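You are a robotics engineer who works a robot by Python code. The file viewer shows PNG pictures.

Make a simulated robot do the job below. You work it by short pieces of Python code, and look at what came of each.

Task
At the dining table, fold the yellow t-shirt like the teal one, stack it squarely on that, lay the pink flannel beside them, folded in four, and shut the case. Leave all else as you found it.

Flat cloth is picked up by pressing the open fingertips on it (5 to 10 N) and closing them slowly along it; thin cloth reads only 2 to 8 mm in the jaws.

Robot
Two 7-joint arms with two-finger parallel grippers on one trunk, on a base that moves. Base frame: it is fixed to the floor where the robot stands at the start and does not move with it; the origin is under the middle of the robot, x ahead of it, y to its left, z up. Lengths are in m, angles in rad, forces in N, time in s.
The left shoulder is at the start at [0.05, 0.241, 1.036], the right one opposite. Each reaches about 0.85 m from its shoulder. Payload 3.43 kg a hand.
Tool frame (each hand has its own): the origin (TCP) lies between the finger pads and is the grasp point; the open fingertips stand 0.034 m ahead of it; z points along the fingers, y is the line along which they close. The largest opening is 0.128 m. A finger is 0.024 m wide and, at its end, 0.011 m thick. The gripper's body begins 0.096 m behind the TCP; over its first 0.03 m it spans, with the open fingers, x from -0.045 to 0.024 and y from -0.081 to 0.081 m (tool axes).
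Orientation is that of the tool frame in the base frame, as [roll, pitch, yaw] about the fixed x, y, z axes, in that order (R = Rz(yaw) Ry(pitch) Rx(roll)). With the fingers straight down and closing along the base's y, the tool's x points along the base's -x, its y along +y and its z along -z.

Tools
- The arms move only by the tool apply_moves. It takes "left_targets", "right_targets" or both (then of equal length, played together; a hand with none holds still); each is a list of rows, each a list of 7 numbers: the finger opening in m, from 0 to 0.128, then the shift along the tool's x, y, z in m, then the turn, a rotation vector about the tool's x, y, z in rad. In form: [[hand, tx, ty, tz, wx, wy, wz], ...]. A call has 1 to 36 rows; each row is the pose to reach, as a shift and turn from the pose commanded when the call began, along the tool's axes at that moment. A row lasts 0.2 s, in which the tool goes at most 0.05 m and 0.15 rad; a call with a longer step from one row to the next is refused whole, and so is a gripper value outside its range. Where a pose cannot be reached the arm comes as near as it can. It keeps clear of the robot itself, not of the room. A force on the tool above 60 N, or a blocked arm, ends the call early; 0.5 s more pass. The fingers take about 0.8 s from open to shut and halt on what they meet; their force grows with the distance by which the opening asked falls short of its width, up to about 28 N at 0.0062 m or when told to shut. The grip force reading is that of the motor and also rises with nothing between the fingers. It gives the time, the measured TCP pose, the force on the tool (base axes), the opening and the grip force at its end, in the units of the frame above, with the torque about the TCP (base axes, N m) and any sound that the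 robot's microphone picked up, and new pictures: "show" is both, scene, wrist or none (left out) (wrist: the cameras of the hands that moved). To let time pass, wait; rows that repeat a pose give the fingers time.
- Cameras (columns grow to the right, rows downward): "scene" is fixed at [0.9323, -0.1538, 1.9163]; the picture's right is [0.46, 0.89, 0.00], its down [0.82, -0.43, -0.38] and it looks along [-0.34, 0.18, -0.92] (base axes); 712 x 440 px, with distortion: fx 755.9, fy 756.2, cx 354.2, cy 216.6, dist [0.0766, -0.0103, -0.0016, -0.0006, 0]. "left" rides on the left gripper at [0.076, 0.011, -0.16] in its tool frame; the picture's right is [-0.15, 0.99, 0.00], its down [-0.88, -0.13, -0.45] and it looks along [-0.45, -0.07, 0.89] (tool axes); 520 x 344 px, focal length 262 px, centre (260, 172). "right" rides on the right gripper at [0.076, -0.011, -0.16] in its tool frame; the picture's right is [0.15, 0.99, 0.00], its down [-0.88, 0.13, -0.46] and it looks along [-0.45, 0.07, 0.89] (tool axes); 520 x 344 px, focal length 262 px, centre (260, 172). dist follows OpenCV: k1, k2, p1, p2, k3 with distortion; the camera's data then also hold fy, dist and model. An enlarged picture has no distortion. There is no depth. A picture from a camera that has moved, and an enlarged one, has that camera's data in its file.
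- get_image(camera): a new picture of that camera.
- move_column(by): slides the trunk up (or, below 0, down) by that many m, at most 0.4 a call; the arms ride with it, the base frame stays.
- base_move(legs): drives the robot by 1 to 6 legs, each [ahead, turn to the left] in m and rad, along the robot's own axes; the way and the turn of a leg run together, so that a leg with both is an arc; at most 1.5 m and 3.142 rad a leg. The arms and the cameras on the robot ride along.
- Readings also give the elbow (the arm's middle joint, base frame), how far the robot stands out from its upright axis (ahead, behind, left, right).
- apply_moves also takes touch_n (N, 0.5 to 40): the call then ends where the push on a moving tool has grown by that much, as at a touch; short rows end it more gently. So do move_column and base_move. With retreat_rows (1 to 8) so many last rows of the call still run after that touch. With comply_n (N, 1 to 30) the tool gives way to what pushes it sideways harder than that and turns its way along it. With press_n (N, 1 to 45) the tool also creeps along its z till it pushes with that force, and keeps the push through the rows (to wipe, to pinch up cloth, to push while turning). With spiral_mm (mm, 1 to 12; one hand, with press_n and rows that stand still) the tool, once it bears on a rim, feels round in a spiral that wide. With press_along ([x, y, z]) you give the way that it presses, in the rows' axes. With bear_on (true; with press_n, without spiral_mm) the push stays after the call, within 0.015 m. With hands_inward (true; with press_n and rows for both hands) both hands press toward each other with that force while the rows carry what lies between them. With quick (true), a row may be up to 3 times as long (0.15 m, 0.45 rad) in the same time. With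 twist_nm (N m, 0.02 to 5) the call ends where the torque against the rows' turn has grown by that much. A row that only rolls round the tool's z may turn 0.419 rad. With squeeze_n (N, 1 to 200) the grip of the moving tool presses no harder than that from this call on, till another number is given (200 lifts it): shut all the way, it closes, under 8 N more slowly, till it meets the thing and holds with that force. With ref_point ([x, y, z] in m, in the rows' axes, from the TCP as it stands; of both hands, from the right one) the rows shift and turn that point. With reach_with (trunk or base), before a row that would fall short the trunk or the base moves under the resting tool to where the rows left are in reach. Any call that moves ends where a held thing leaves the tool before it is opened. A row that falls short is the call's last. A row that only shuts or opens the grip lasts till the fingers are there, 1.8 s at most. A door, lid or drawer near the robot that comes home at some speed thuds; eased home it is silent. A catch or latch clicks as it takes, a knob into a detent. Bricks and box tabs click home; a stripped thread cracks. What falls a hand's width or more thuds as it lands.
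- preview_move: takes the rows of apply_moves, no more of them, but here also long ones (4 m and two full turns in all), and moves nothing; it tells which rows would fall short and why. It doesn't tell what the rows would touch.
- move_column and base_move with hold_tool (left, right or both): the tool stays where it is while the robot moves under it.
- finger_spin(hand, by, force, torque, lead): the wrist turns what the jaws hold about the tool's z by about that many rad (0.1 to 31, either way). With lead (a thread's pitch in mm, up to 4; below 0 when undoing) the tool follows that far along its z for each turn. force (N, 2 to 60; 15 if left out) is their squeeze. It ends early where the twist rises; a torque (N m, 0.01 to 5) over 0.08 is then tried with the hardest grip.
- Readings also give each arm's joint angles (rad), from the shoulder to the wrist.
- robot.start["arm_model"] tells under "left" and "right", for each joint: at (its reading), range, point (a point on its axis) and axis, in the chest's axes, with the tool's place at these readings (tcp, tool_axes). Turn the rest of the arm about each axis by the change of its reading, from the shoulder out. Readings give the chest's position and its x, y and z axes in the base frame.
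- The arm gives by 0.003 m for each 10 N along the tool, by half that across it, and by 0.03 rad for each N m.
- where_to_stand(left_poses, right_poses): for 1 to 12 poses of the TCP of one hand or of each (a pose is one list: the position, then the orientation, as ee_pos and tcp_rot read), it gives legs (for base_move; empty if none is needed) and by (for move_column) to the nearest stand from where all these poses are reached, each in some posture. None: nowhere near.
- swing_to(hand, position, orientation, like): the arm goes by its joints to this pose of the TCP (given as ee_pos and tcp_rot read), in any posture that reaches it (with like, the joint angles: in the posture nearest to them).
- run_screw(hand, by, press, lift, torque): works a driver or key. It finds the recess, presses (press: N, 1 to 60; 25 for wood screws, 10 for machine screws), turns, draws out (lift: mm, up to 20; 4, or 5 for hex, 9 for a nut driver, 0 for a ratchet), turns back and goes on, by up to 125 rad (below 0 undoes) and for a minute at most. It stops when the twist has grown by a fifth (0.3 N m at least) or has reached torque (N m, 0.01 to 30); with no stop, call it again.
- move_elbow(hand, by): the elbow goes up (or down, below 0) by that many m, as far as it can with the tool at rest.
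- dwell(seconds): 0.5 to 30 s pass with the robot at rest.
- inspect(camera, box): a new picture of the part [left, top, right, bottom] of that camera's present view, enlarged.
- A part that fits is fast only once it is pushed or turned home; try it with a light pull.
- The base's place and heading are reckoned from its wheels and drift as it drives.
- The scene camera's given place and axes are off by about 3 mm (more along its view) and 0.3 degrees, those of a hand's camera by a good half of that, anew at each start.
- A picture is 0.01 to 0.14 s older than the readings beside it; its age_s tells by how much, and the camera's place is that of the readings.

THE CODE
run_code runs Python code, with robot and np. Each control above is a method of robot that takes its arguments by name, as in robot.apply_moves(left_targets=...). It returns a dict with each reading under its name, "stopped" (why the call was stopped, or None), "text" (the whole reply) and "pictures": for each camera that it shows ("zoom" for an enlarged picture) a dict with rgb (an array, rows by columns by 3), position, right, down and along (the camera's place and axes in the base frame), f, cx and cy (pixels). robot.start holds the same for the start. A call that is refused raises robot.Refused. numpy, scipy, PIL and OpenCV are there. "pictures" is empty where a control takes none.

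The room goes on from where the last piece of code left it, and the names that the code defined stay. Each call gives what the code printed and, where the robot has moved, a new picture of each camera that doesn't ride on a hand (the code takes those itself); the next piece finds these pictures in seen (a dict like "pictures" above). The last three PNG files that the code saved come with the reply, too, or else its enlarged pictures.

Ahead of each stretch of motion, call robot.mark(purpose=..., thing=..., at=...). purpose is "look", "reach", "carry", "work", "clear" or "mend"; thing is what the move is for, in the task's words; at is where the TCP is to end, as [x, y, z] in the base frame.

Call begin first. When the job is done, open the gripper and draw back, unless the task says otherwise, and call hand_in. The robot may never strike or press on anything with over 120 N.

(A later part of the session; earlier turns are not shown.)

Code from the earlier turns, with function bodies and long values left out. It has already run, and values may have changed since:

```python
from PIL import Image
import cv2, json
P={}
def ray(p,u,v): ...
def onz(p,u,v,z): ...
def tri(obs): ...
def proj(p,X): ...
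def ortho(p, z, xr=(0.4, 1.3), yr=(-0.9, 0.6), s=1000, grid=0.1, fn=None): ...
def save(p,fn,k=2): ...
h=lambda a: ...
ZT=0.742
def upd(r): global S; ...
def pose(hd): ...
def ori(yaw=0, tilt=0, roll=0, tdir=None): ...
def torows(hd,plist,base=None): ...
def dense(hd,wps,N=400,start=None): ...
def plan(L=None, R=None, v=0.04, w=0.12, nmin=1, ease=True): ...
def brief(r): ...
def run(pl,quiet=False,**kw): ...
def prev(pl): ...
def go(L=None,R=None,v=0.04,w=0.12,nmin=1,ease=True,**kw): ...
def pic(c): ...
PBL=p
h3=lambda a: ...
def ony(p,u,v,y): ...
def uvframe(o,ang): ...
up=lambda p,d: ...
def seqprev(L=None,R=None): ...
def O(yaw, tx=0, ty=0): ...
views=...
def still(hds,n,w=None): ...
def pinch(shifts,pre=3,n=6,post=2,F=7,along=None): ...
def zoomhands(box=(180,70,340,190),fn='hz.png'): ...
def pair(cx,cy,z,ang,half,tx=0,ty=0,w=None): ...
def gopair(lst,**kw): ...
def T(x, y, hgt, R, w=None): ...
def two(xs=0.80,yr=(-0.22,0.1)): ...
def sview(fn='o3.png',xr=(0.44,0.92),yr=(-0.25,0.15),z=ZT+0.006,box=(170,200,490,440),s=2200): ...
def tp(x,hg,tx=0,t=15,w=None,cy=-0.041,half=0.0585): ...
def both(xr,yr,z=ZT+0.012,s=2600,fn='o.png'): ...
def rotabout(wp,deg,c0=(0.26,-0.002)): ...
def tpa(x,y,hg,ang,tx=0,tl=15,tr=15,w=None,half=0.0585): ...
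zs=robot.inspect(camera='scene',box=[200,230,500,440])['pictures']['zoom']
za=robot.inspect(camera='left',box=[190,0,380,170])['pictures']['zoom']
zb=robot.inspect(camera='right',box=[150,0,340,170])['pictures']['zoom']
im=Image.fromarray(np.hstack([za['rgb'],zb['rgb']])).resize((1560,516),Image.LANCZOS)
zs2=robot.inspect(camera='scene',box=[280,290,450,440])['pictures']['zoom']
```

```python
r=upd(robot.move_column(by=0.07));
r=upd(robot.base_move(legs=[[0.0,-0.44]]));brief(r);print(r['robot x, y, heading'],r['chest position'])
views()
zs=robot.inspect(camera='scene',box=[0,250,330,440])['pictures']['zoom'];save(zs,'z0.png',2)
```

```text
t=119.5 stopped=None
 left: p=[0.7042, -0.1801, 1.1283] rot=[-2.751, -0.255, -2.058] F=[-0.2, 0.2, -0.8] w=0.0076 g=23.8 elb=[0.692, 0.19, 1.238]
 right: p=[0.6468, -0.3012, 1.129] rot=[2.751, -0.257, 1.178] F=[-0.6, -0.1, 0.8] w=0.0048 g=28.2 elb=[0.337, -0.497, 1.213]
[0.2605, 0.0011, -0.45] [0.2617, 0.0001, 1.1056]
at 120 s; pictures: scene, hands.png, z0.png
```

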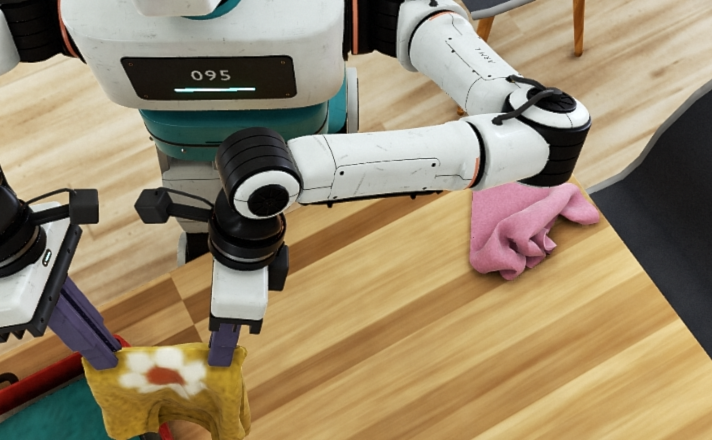

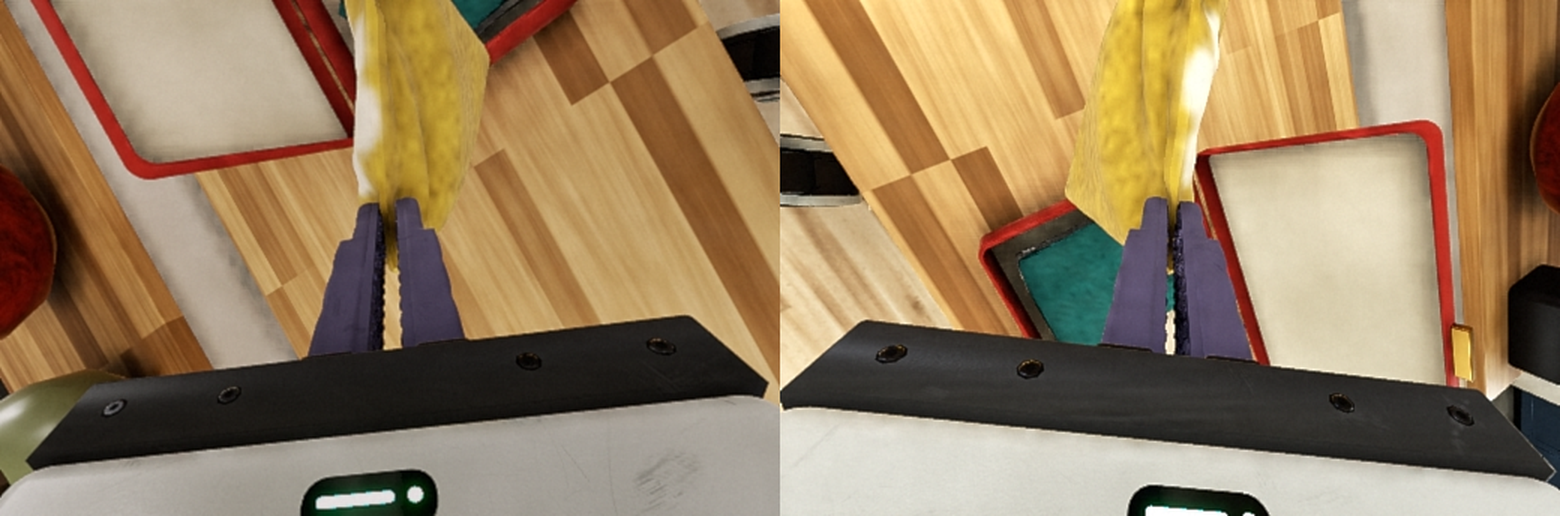

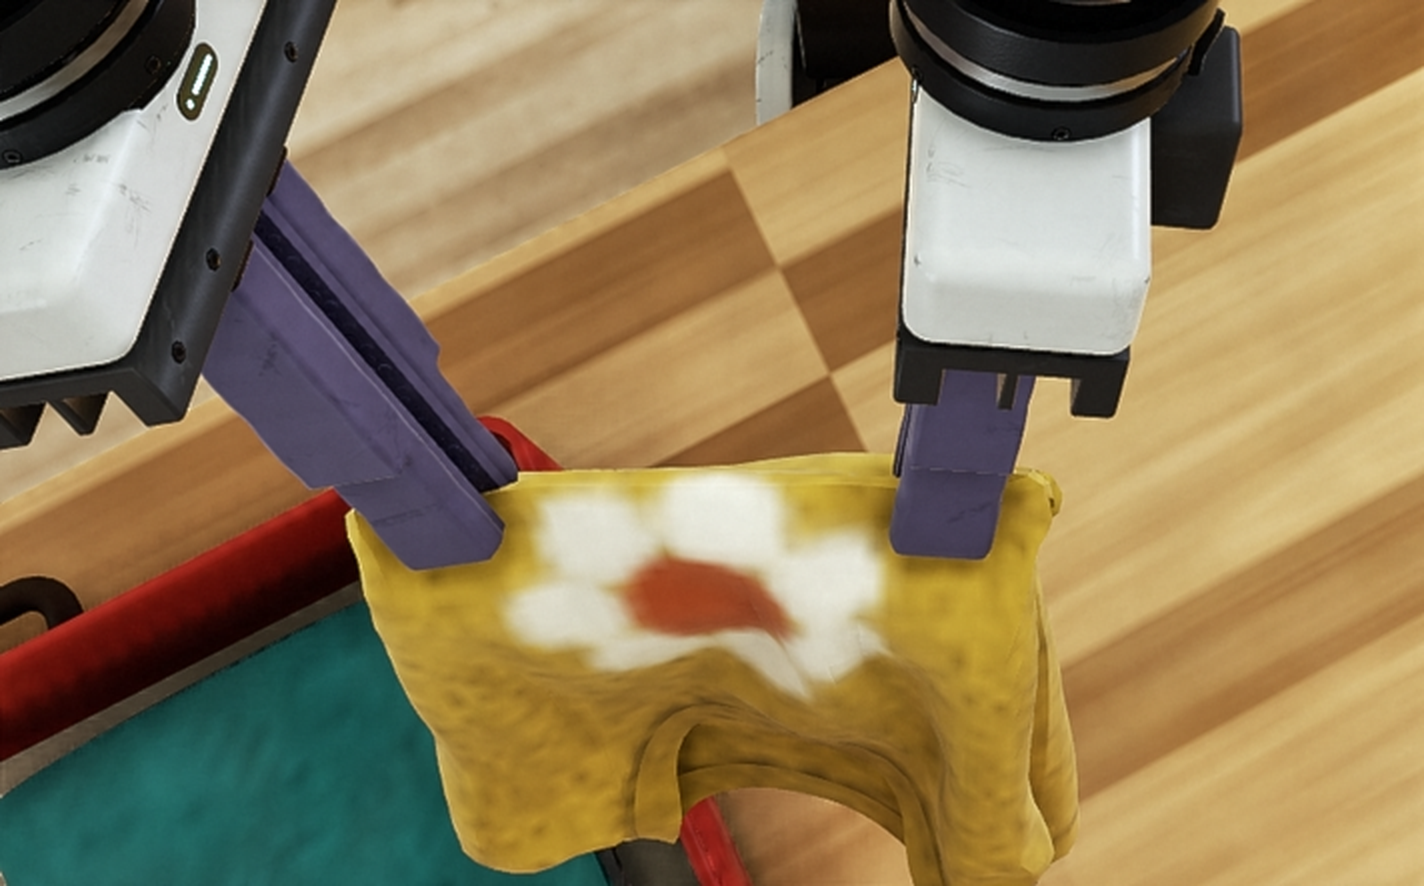

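```python
zb=robot.inspect(camera='right',box=[100,100,260,230])['pictures']['zoom']
ortho(zb,0.779,xr=(0.48,0.75),yr=(-0.56,-0.28),s=3500,grid=0.02,fn='o.png')
cy0=-0.450
def cp(x,hg,tx,w=None,tl=23,tr=8,dy=0): return tpa(x,cy0+dy+(x-0.67)*0.03,hg,1.7,tx,tl,tr,w)
lst=[tpa(0.72,-0.36,0.36,-10,25,20,11),cp(0.765,0.34,30),cp(0.765,0.29,30),cp(0.73,0.245,28),cp(0.62,0.135,16),cp(0.602,0.06,10)]
pl=plan(L=[a for a,b in lst],R=[b for a,b in lst],v=0.026)
r=prev(pl)
```

```text
23 rows: every row is in reach
at 121 s; pictures: scene, o.png
```

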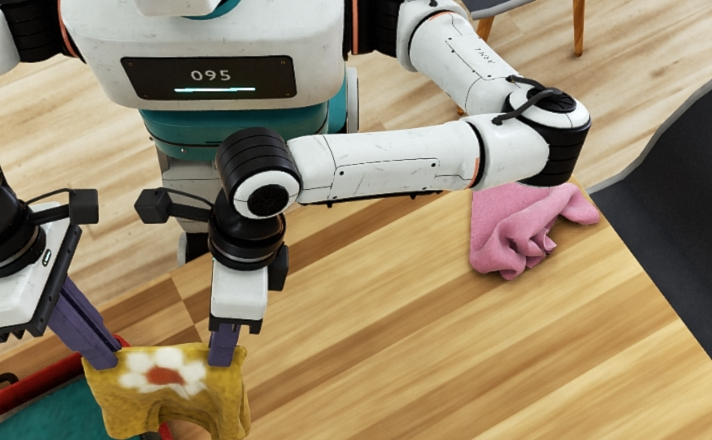

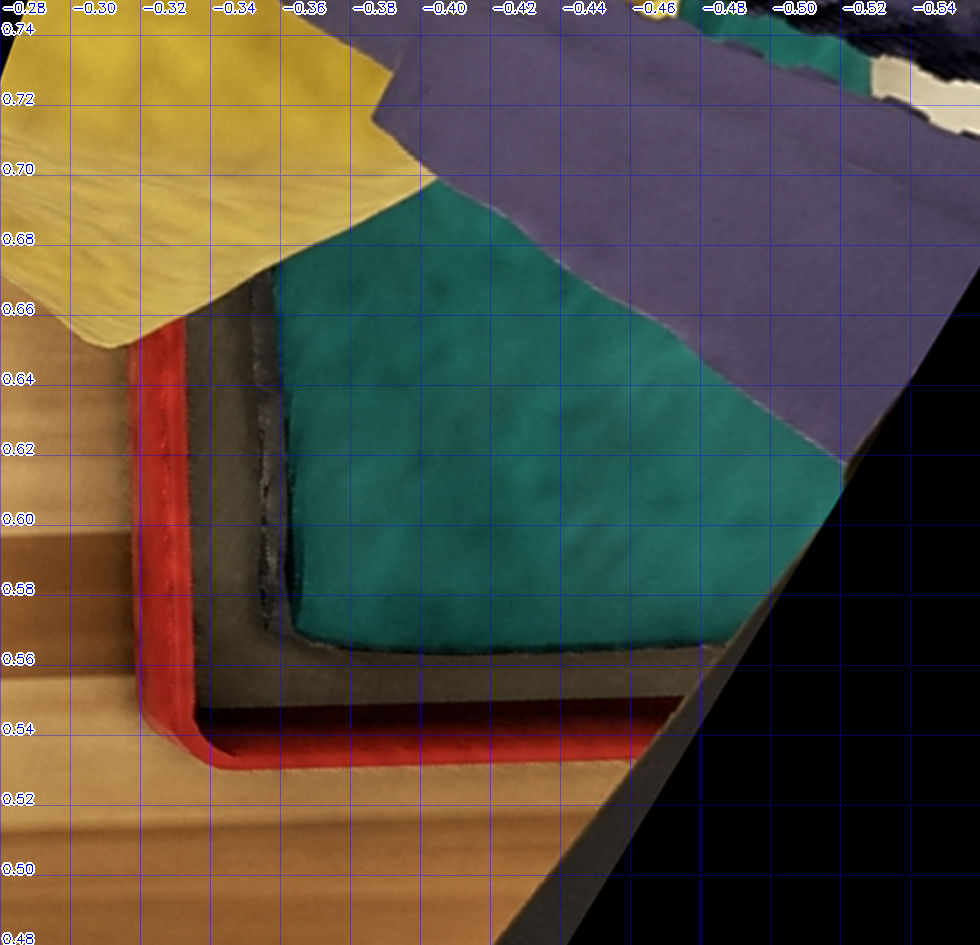

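```python
cy0=-0.444
robot.mark(purpose='carry',thing='the folded yellow t-shirt onto the teal one',at=[0.60,-0.375,0.83])
r=gopair([tpa(0.72,-0.36,0.36,-10,23,20,11),cp(0.755,0.345,27,dy=0.004),cp(0.758,0.305,28,dy=0.004)],v=0.026)
views()
za=robot.inspect(camera='left',box=[170,0,440,190])['pictures']['zoom'];zb=robot.inspect(camera='right',box=[90,0,360,190])['pictures']['zoom']
Image.fromarray(np.hstack([za['rgb'],zb['rgb']])).resize((1560,516),Image.LANCZOS).save('hz.png')
```

```text
t=123.5 stopped=None
 left: p=[0.7401, -0.3675, 1.0737] rot=[-2.63, -0.386, -1.642] F=[-0.3, 0.9, -0.4] w=0.0076 g=23.8 elb=[0.636, 0.016, 1.223]
 right: p=[0.7431, -0.5014, 1.0763] rot=[2.646, -0.134, 1.63] F=[0.2, -0.7, 2.3] w=0.0048 g=28.1 elb=[0.359, -0.501, 1.163]
  > left joints allow a turn about the tool's z of: [3.142, -2.793]
  > right joints allow a turn about the tool's z of: [4.712, -1.222]
at 124 s; pictures: scene, hands.png, hz.png
```

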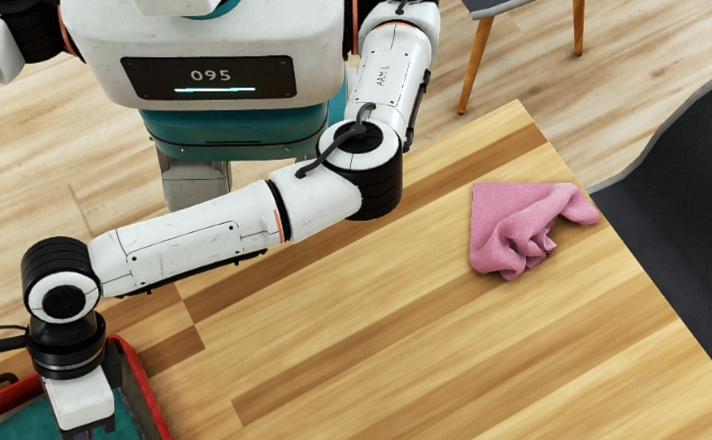

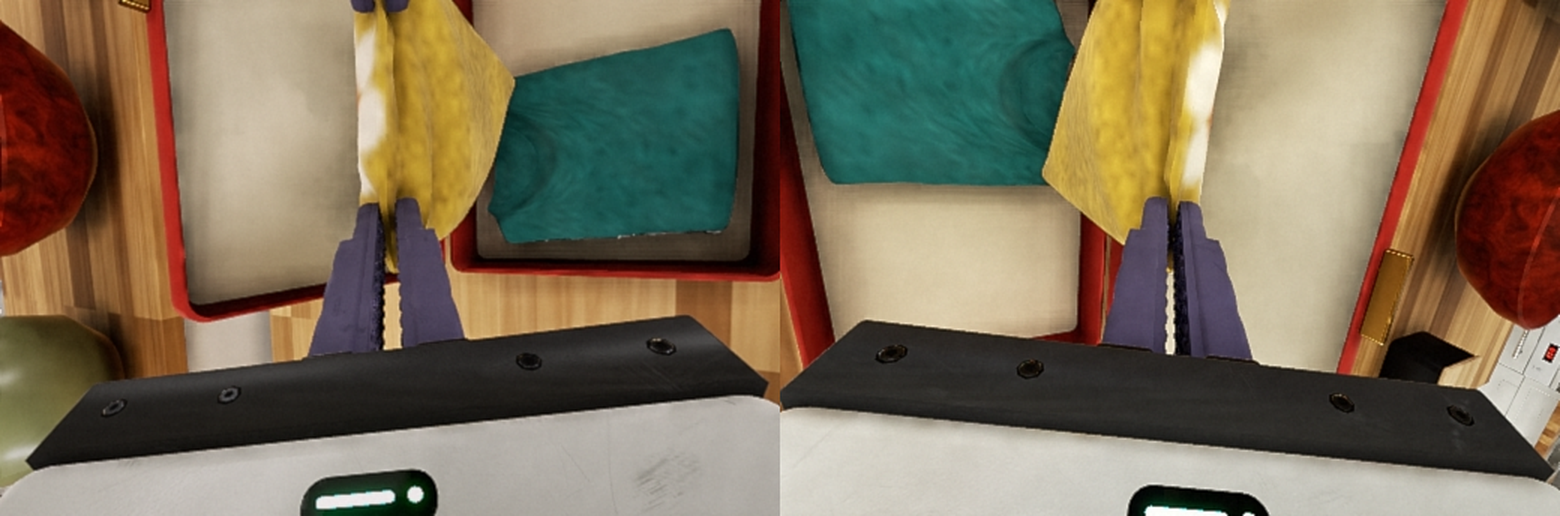

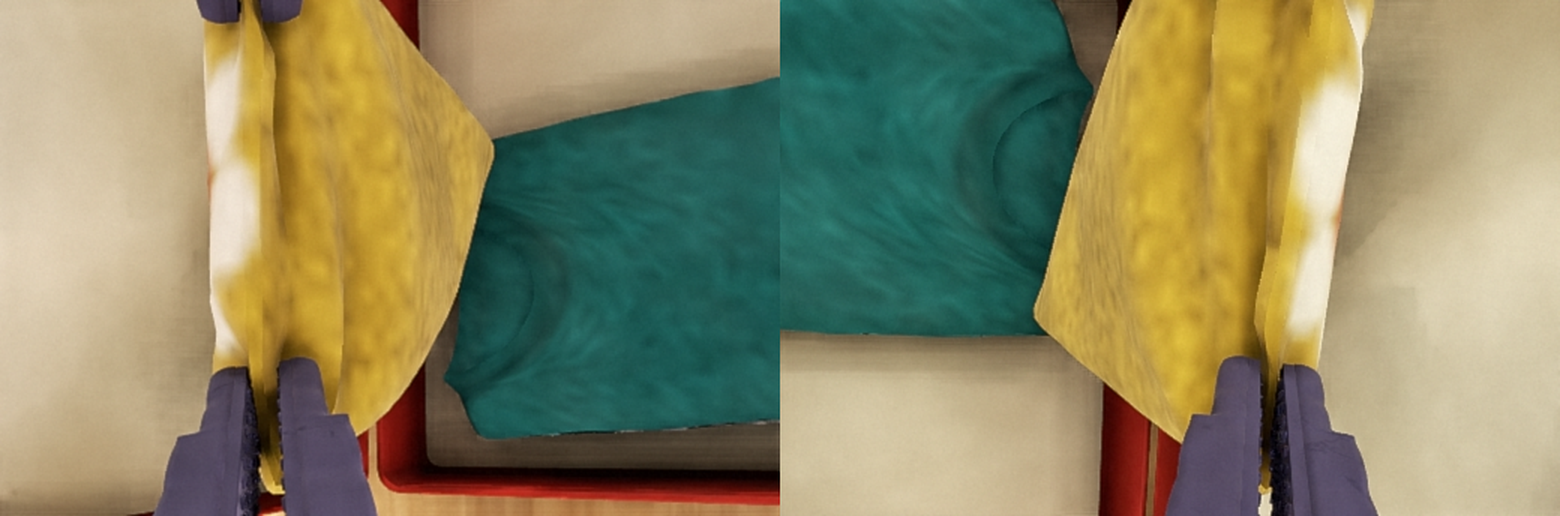

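```python
print('hem corner',tri([(za,494/1.5,152/1.5),(zb,(1034-780)/1.5,315/1.5)]))
print('teal near right',tri([(P['left'],731/1.5,31/1.5),(P['right'],(833-780)/1.5,183/1.5)]))
a=ortho(P['left'],0.778,xr=(0.52,0.84),yr=(-0.58,-0.31),s=2600,grid=0.02);b=ortho(P['right'],0.778,xr=(0.52,0.84),yr=(-0.58,-0.31),s=2600,grid=0.02)
Image.fromarray(np.hstack([a,b])).save('o.png')
PT=(P['left'],P['right'])
```

```text
hem corner (array([ 0.7485, -0.5128,  0.8046]), [0.001, 0.001])
teal near right (array([ 0.5735, -0.5388,  0.7599]), [0.0008, 0.0008])
at 124 s; pictures: o.png
```

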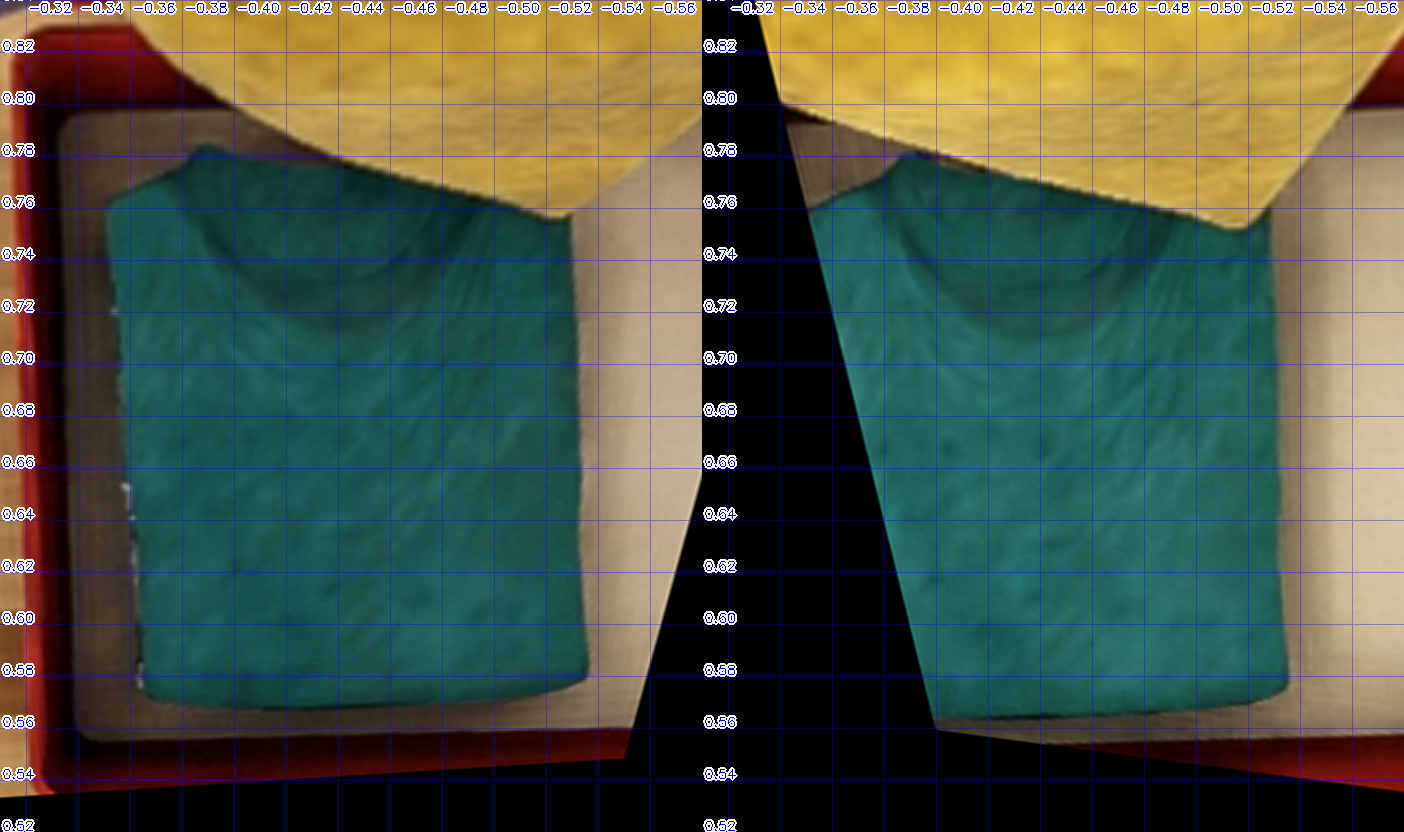

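```python
def cp(x,hg,tx,w=None,tl=23,tr=8,dy=0): return tpa(x,-0.445+dy+(x-0.668)*0.054,hg,3.0,tx,tl,tr,w)
lst=[cp(0.775,0.288,30,dy=0.001),cp(0.745,0.262,29,dy=0.001),cp(0.68,0.20,24),cp(0.622,0.137,17,tl=21,tr=10),cp(0.604,0.095,12,tl=19,tr=12)]
pl=plan(L=[a for a,b in lst],R=[b for a,b in lst],v=0.02)
r=prev(pl)
if 'every row' in r['text']:
    r=run(pl);views();both((0.52,0.84),(-0.58,-0.31),z=0.79)
```

```text
15 rows: every row is in reach
t=127.4 stopped=None
 left: p=[0.5941, -0.3782, 0.8684] rot=[-2.92, -0.325, -1.559] F=[0.1, 0.0, 0.0] w=0.0074 g=23.0 elb=[0.632, -0.022, 1.131]
 right: p=[0.6003, -0.5145, 0.8704] rot=[2.929, -0.206, 1.655] F=[-0.6, 0.7, 1.4] w=0.0048 g=27.8 elb=[0.255, -0.544, 1.086]
  > left joints allow a turn about the tool's z of: [3.491, -2.618]
  > right joints allow a turn about the tool's z of: [4.712, -1.222]
at 127 s; pictures: scene, hands.png, o.png
```

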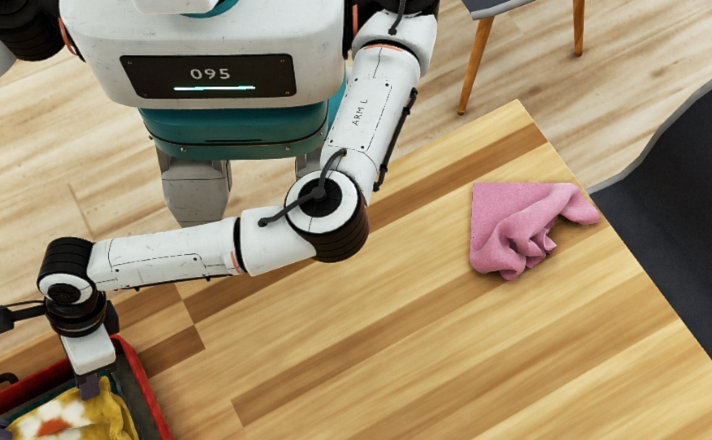

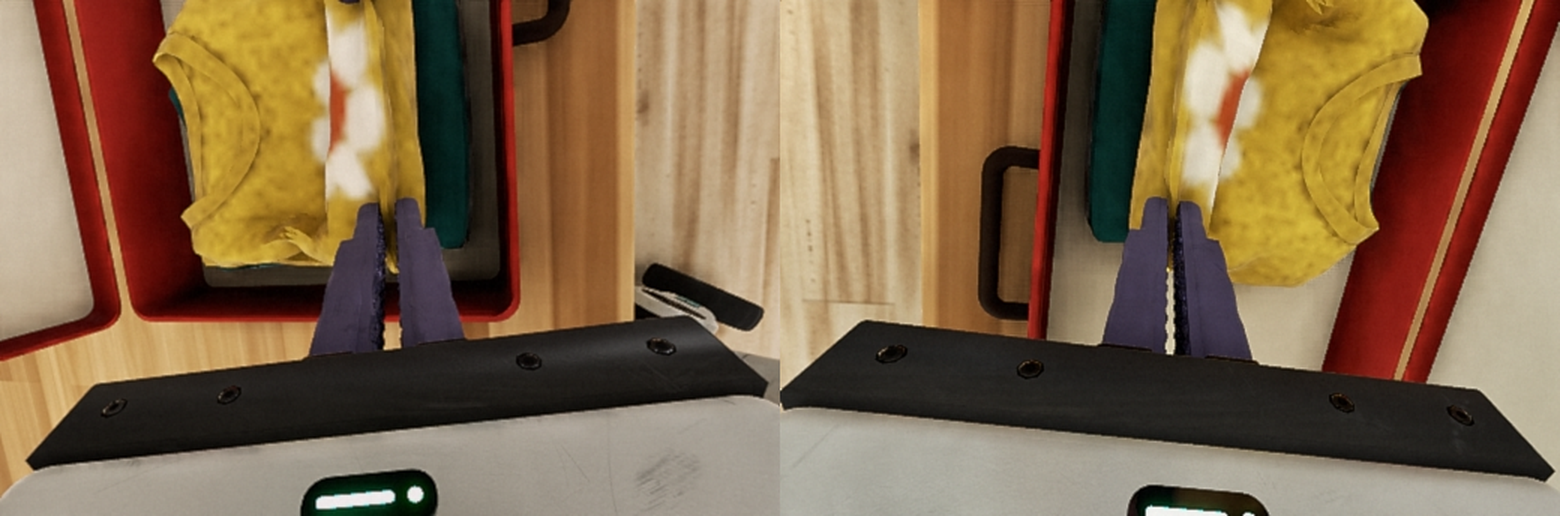

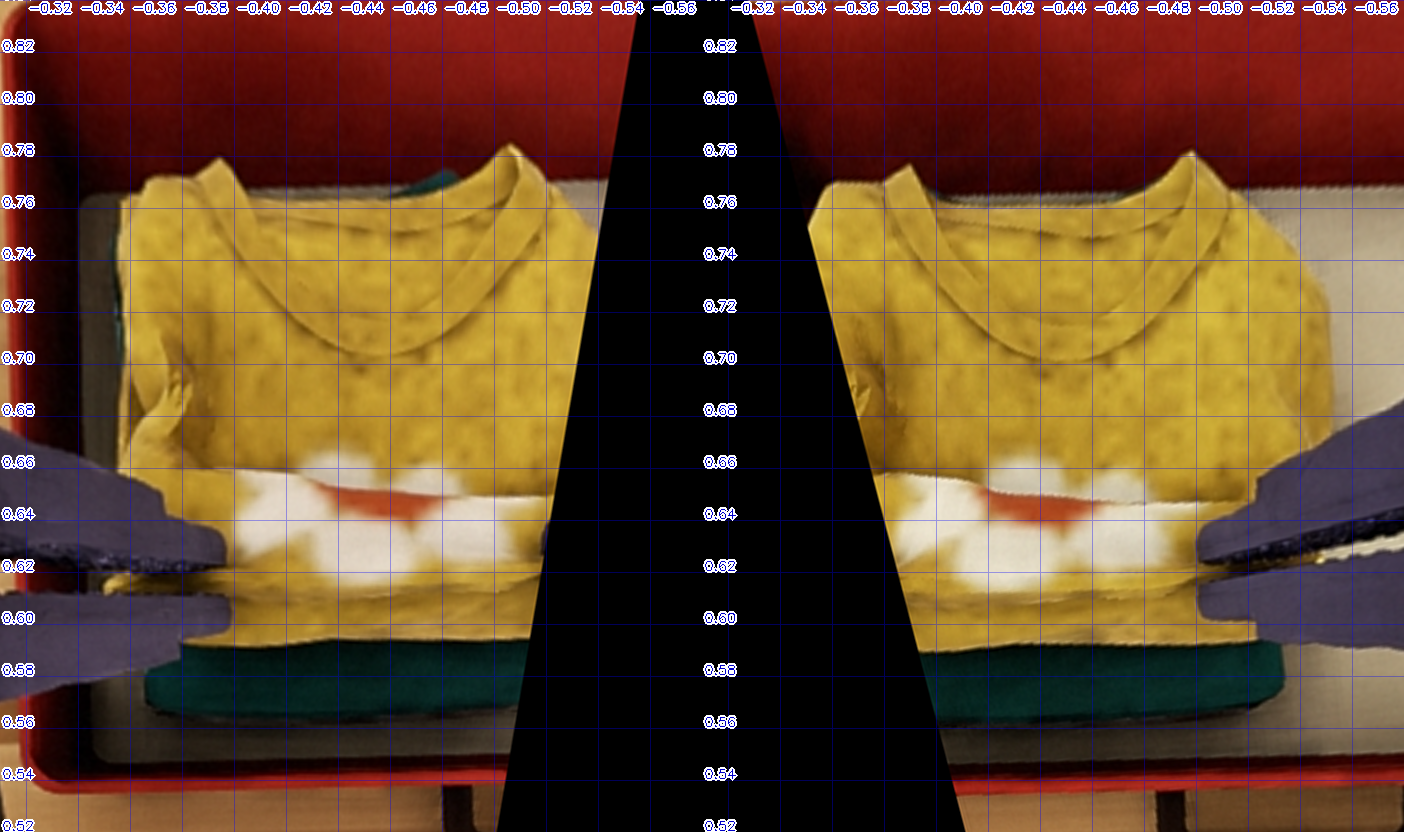

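```python
r=gopair([cp(0.594,0.072,8,tl=17,tr=14),cp(0.594,0.060,6,tl=17,tr=14)],v=0.012)
views();both((0.52,0.84),(-0.58,-0.31),z=0.795)
```

```text
t=128.9 stopped=None
 left: p=[0.5869, -0.3817, 0.8357] rot=[-3.033, -0.3, -1.532] F=[-0.6, -0.9, 3.7] w=0.0072 g=23.0 elb=[0.63, -0.025, 1.104]
 right: p=[0.594, -0.5159, 0.8365] rot=[3.032, -0.244, 1.628] F=[-1.1, 0.5, 4.9] w=0.0048 g=28.3 elb=[0.274, -0.54, 1.076]
  > left joints allow a turn about the tool's z of: [3.316, -2.618]
  > right joints allow a turn about the tool's z of: [4.712, -1.222]
at 129 s; pictures: scene, hands.png, o.png
```

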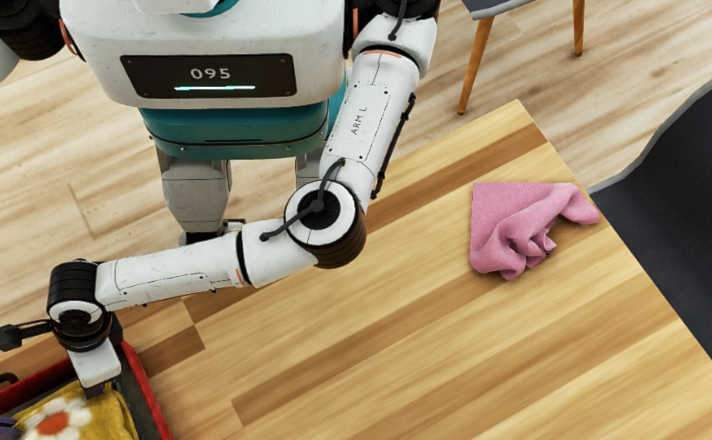

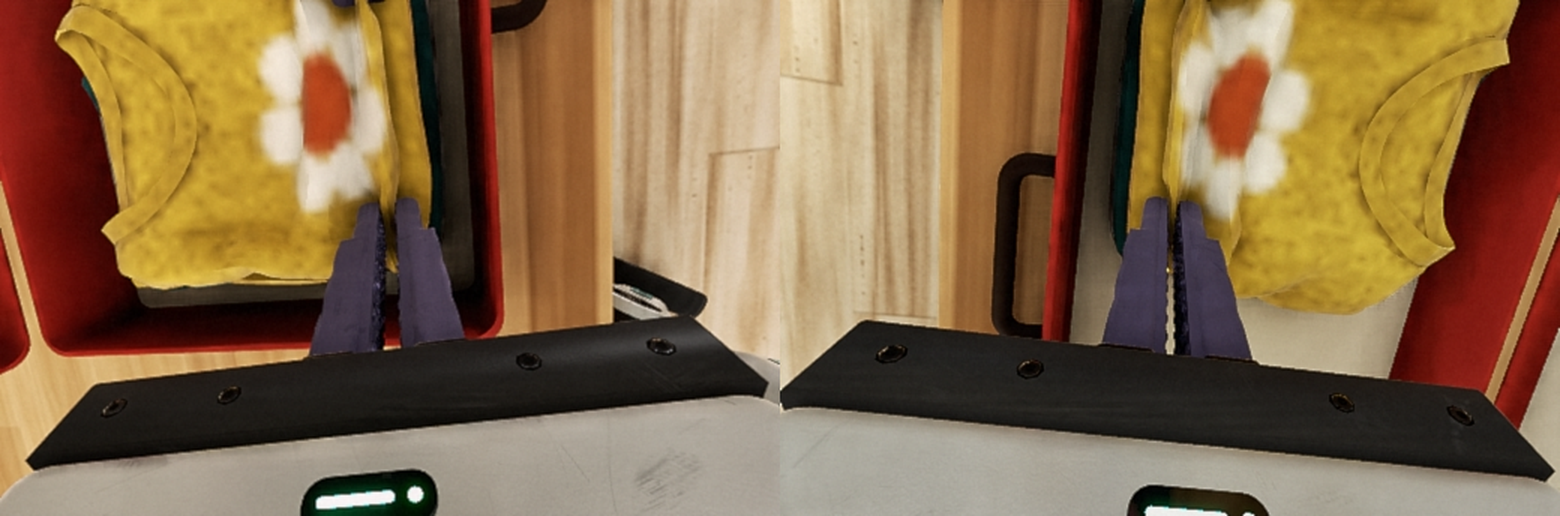

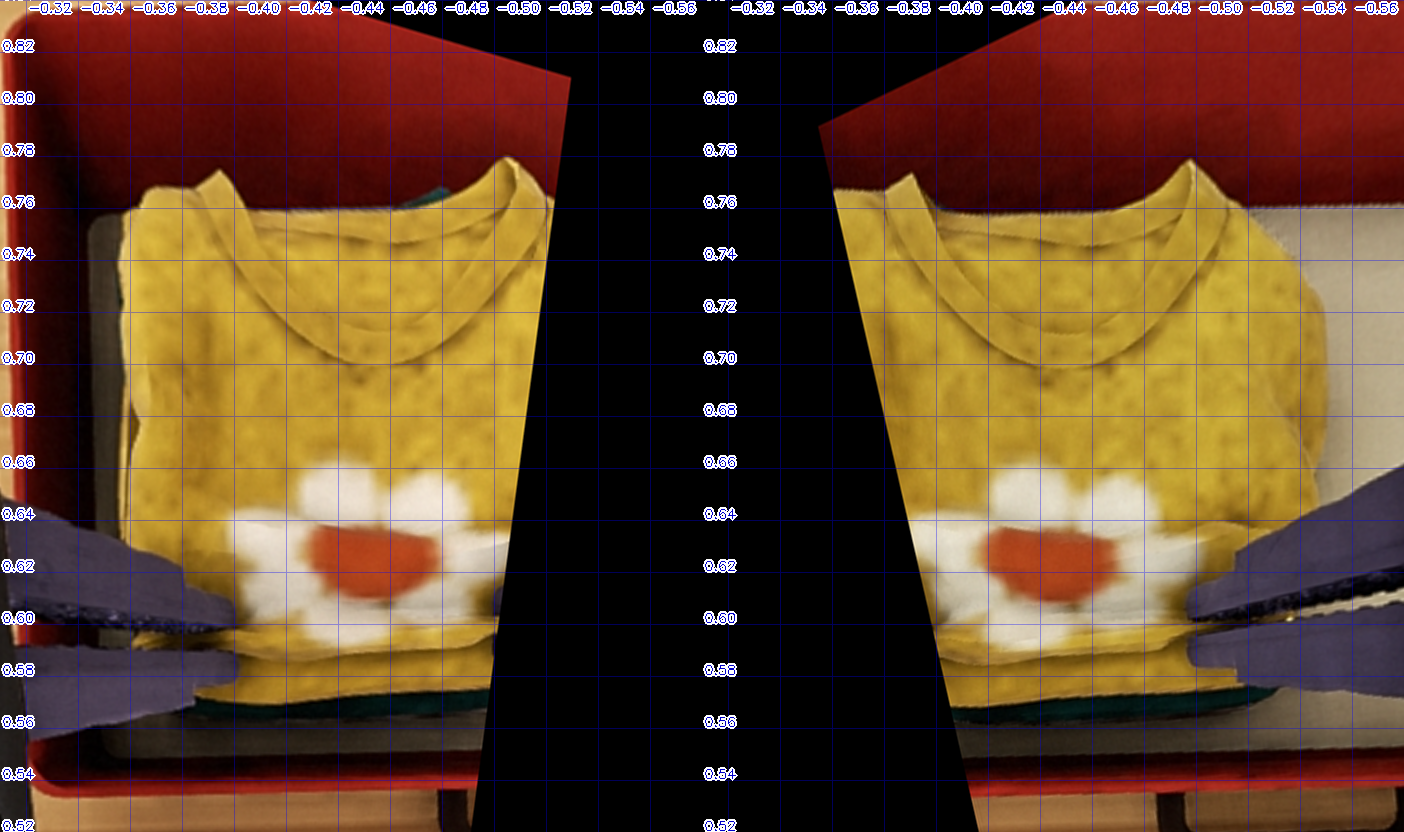

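```python
robot.mark(purpose='clear',thing='the folded yellow t-shirt',at=[0.62,-0.38,0.95])
r=gopair([cp(0.591,0.062,6,tl=17,tr=14,w=0.028)],nmin=4,quiet=True)
r=gopair([cp(0.588,0.10,6,tl=17,tr=14),tpa(0.62,-0.44,0.19,0,6,19,14,0.04,half=0.07)],v=0.03)
views();both((0.52,0.84),(-0.58,-0.31),z=0.797)
```

```text
t=131.9 stopped=None
 left: p=[0.6165, -0.3597, 0.9645] rot=[-3.037, -0.323, -1.587] F=[-0.6, -0.3, 1.2] w=0.0392 g=0.0 elb=[0.653, 0.009, 1.166]
 right: p=[0.6164, -0.5175, 0.9645] rot=[3.037, -0.241, 1.587] F=[-1.8, -1.5, 0.4] w=0.0386 g=0.0 elb=[0.303, -0.532, 1.126]
  > left joints allow a turn about the tool's z of: [3.142, -2.618]
  > right joints allow a turn about the tool's z of: [4.712, -1.396]
at 132 s; pictures: scene, hands.png, o.png
```

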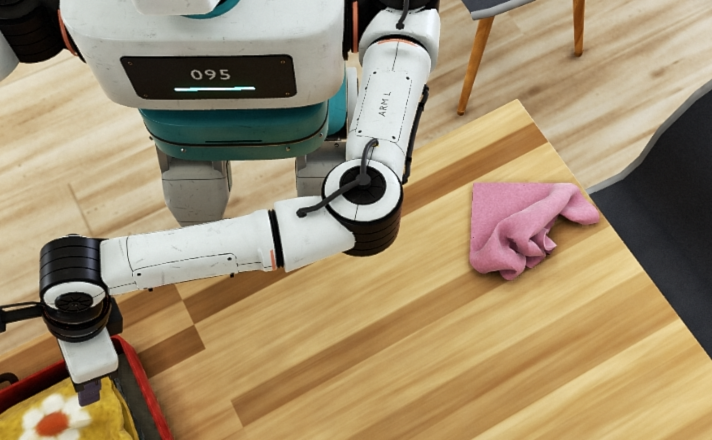

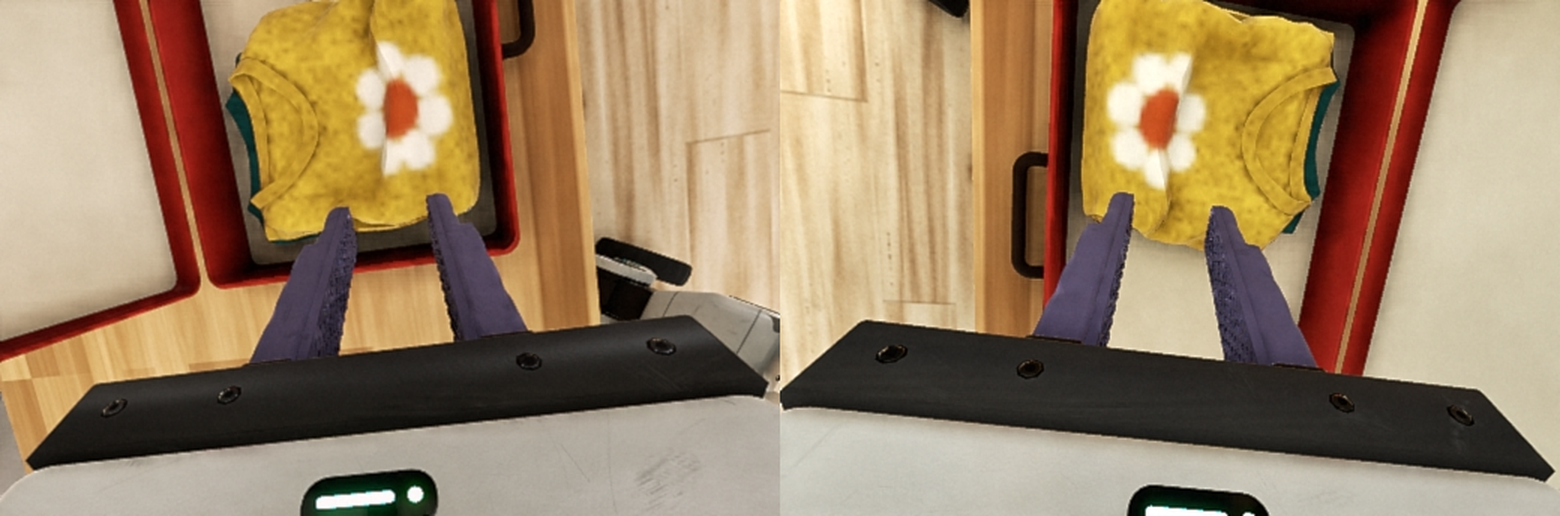

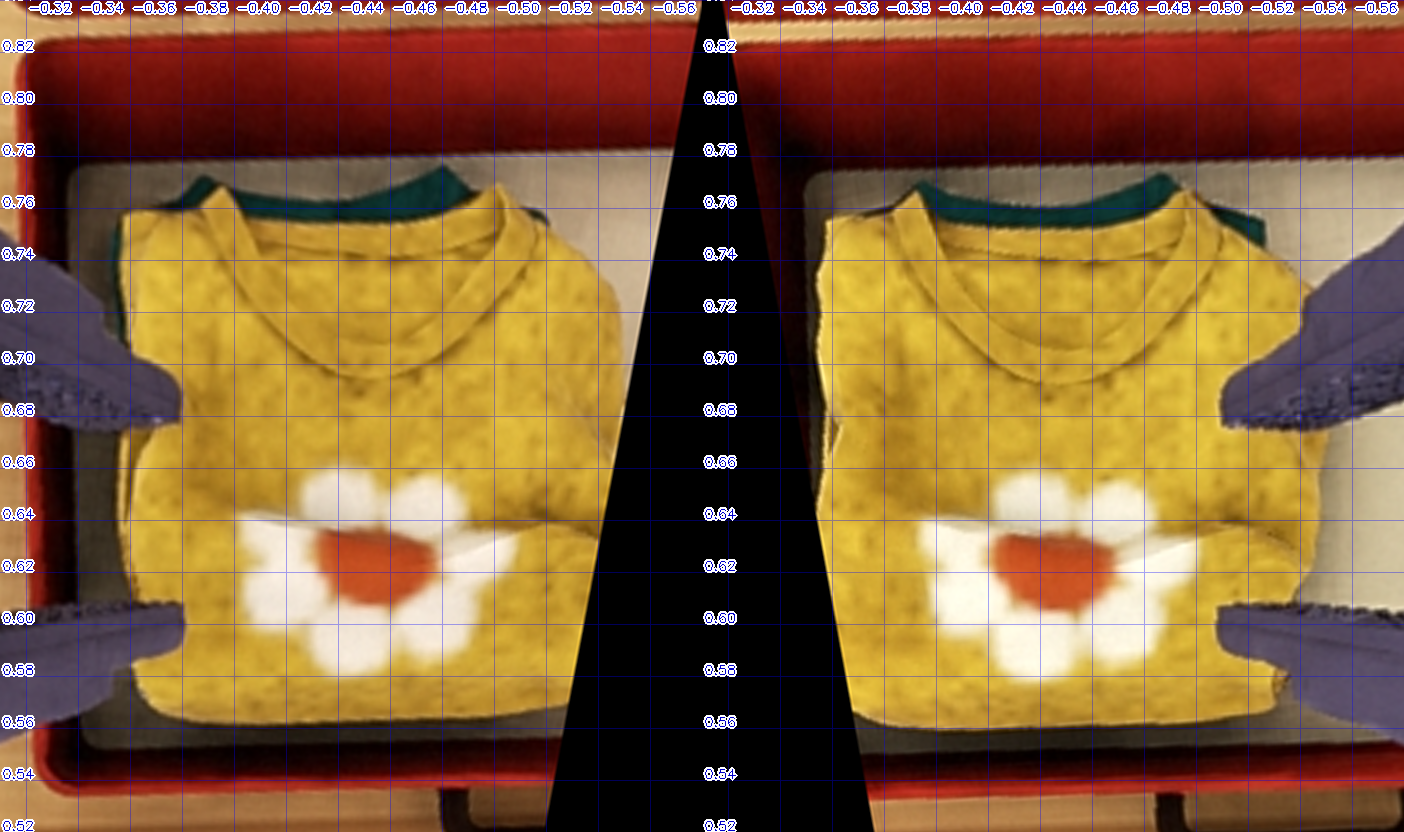

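```python
za=robot.inspect(camera='left',box=[130,0,350,175])['pictures']['zoom'];zb=robot.inspect(camera='right',box=[180,0,400,175])['pictures']['zoom']
Image.fromarray(np.hstack([za['rgb'],zb['rgb']])).resize((1560,516),Image.LANCZOS).save('hz.png')
def sweep(pa,pb,xr,yr,zs_,s=1500,win=21):
    best=None
    for z in zs_:
        a=ortho(pa,z,xr,yr,s,grid=0).astype(np.float32).mean(2);b=ortho(pb,z,xr,yr,s,grid=0).astype(np.float32).mean(2)
        f=lambda x:cv2.GaussianBlur(x,(0,0),win/4)
        a=a-cv2.GaussianBlur(a,(0,0),6);b=b-cv2.GaussianBlur(b,(0,0),6)
        n=f(a*b)/np.sqrt(f(a*a)*f(b*b)+1e-3)
        if best is None: best=n;Z=np.full(n.shape,z)
        m=n>best;best=np.where(m,n,best);Z=np.where(m,z,Z)
    return Z,best
xr=(0.55,0.79);yr=(-0.56,-0.34)
Z,Bq=sweep(za,zb,xr,yr,np.arange(0.76,0.84,0.002))
print('     '+' '.join(f'{y:6.2f}' for y in np.arange(-0.37,-0.54,-0.02)))
for x in np.arange(0.77,0.56,-0.015):
    print(f'{x:.3f}',' '.join((f'{Z[int((xr[1]-x)*1500),int((yr[1]-y)*1500)]:6.3f}' if Bq[int((xr[1]-x)*1500),int((yr[1]-y)*1500)]>0.6 else '     .') for y in np.arange(-0.37,-0.54,-0.02)))
```

```text
-0.37  -0.39  -0.41  -0.43  -0.45  -0.47  -0.49  -0.51  -0.53
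0.770      .      .  0.794  0.794      .  0.774      .      .  0.778
0.755      .  0.804  0.810  0.820      .  0.786  0.806      .  0.822
0.740      .  0.814  0.816  0.838      .      .      .      .      .
0.725      .  0.818  0.816  0.810  0.806  0.808  0.814  0.814      .
0.710  0.810  0.816  0.818  0.816  0.808  0.804  0.808  0.812      .
0.695      .  0.814  0.814  0.820      .  0.804  0.808      .      .
0.680      .      .  0.808      .  0.810  0.808  0.810      .      .
0.665      .  0.812  0.806  0.798  0.806  0.802  0.810      .      .
0.650  0.814  0.810  0.810  0.806  0.806  0.798  0.810  0.808      .
0.635  0.776      .  0.828      .  0.778  0.816  0.812  0.834      .
0.620  0.808  0.818  0.822  0.826  0.838  0.824  0.810      .      .
0.605      .      .  0.814  0.818  0.820  0.814  0.814      .      .
0.590      .      .  0.818  0.818  0.814  0.814  0.812      .      .
0.575  0.786  0.816  0.814      .  0.798      .      .      .      .
at 132 s; pictures: hz.png
```

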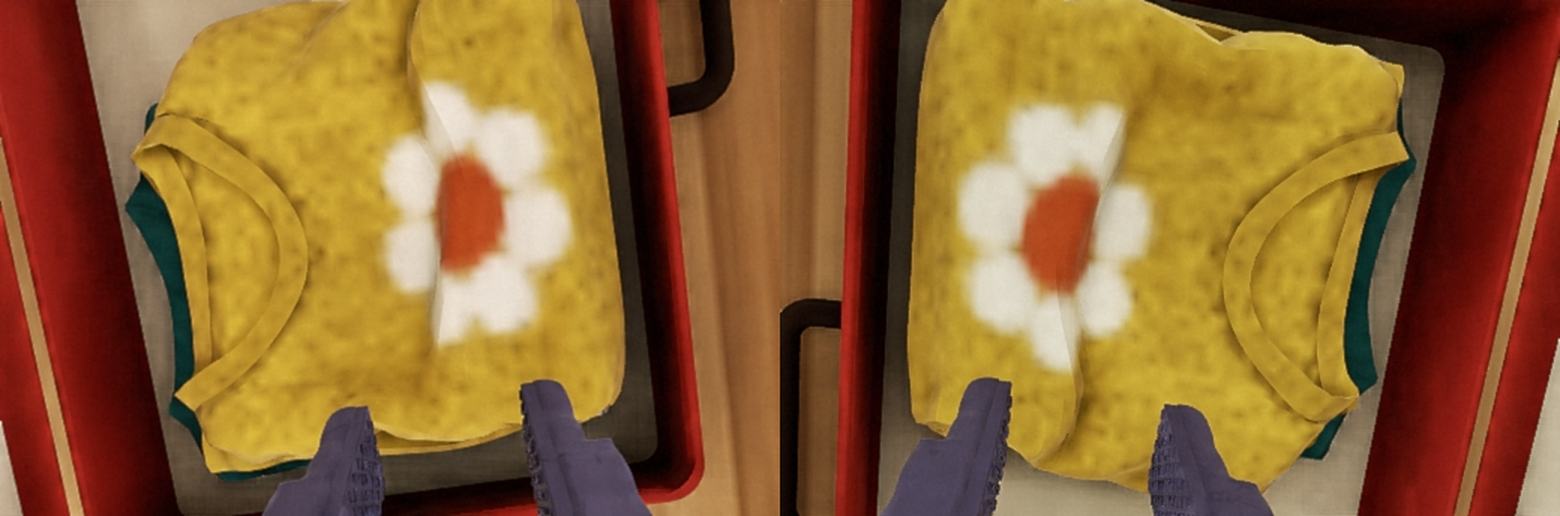

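```python
zf1=robot.inspect(camera='scene',box=[520,170,610,245])['pictures']['zoom'];save(zf1,'z0.png',2)
zf2=robot.inspect(camera='scene',box=[460,215,570,290])['pictures']['zoom'];save(zf2,'z1.png',2)
Image.fromarray(PBL['rgb'][0:150,310:520]).resize((1260,900),Image.LANCZOS).save('z2.png')
```

```text
at 132 s; pictures: z0.png, z1.png, z2.png
```

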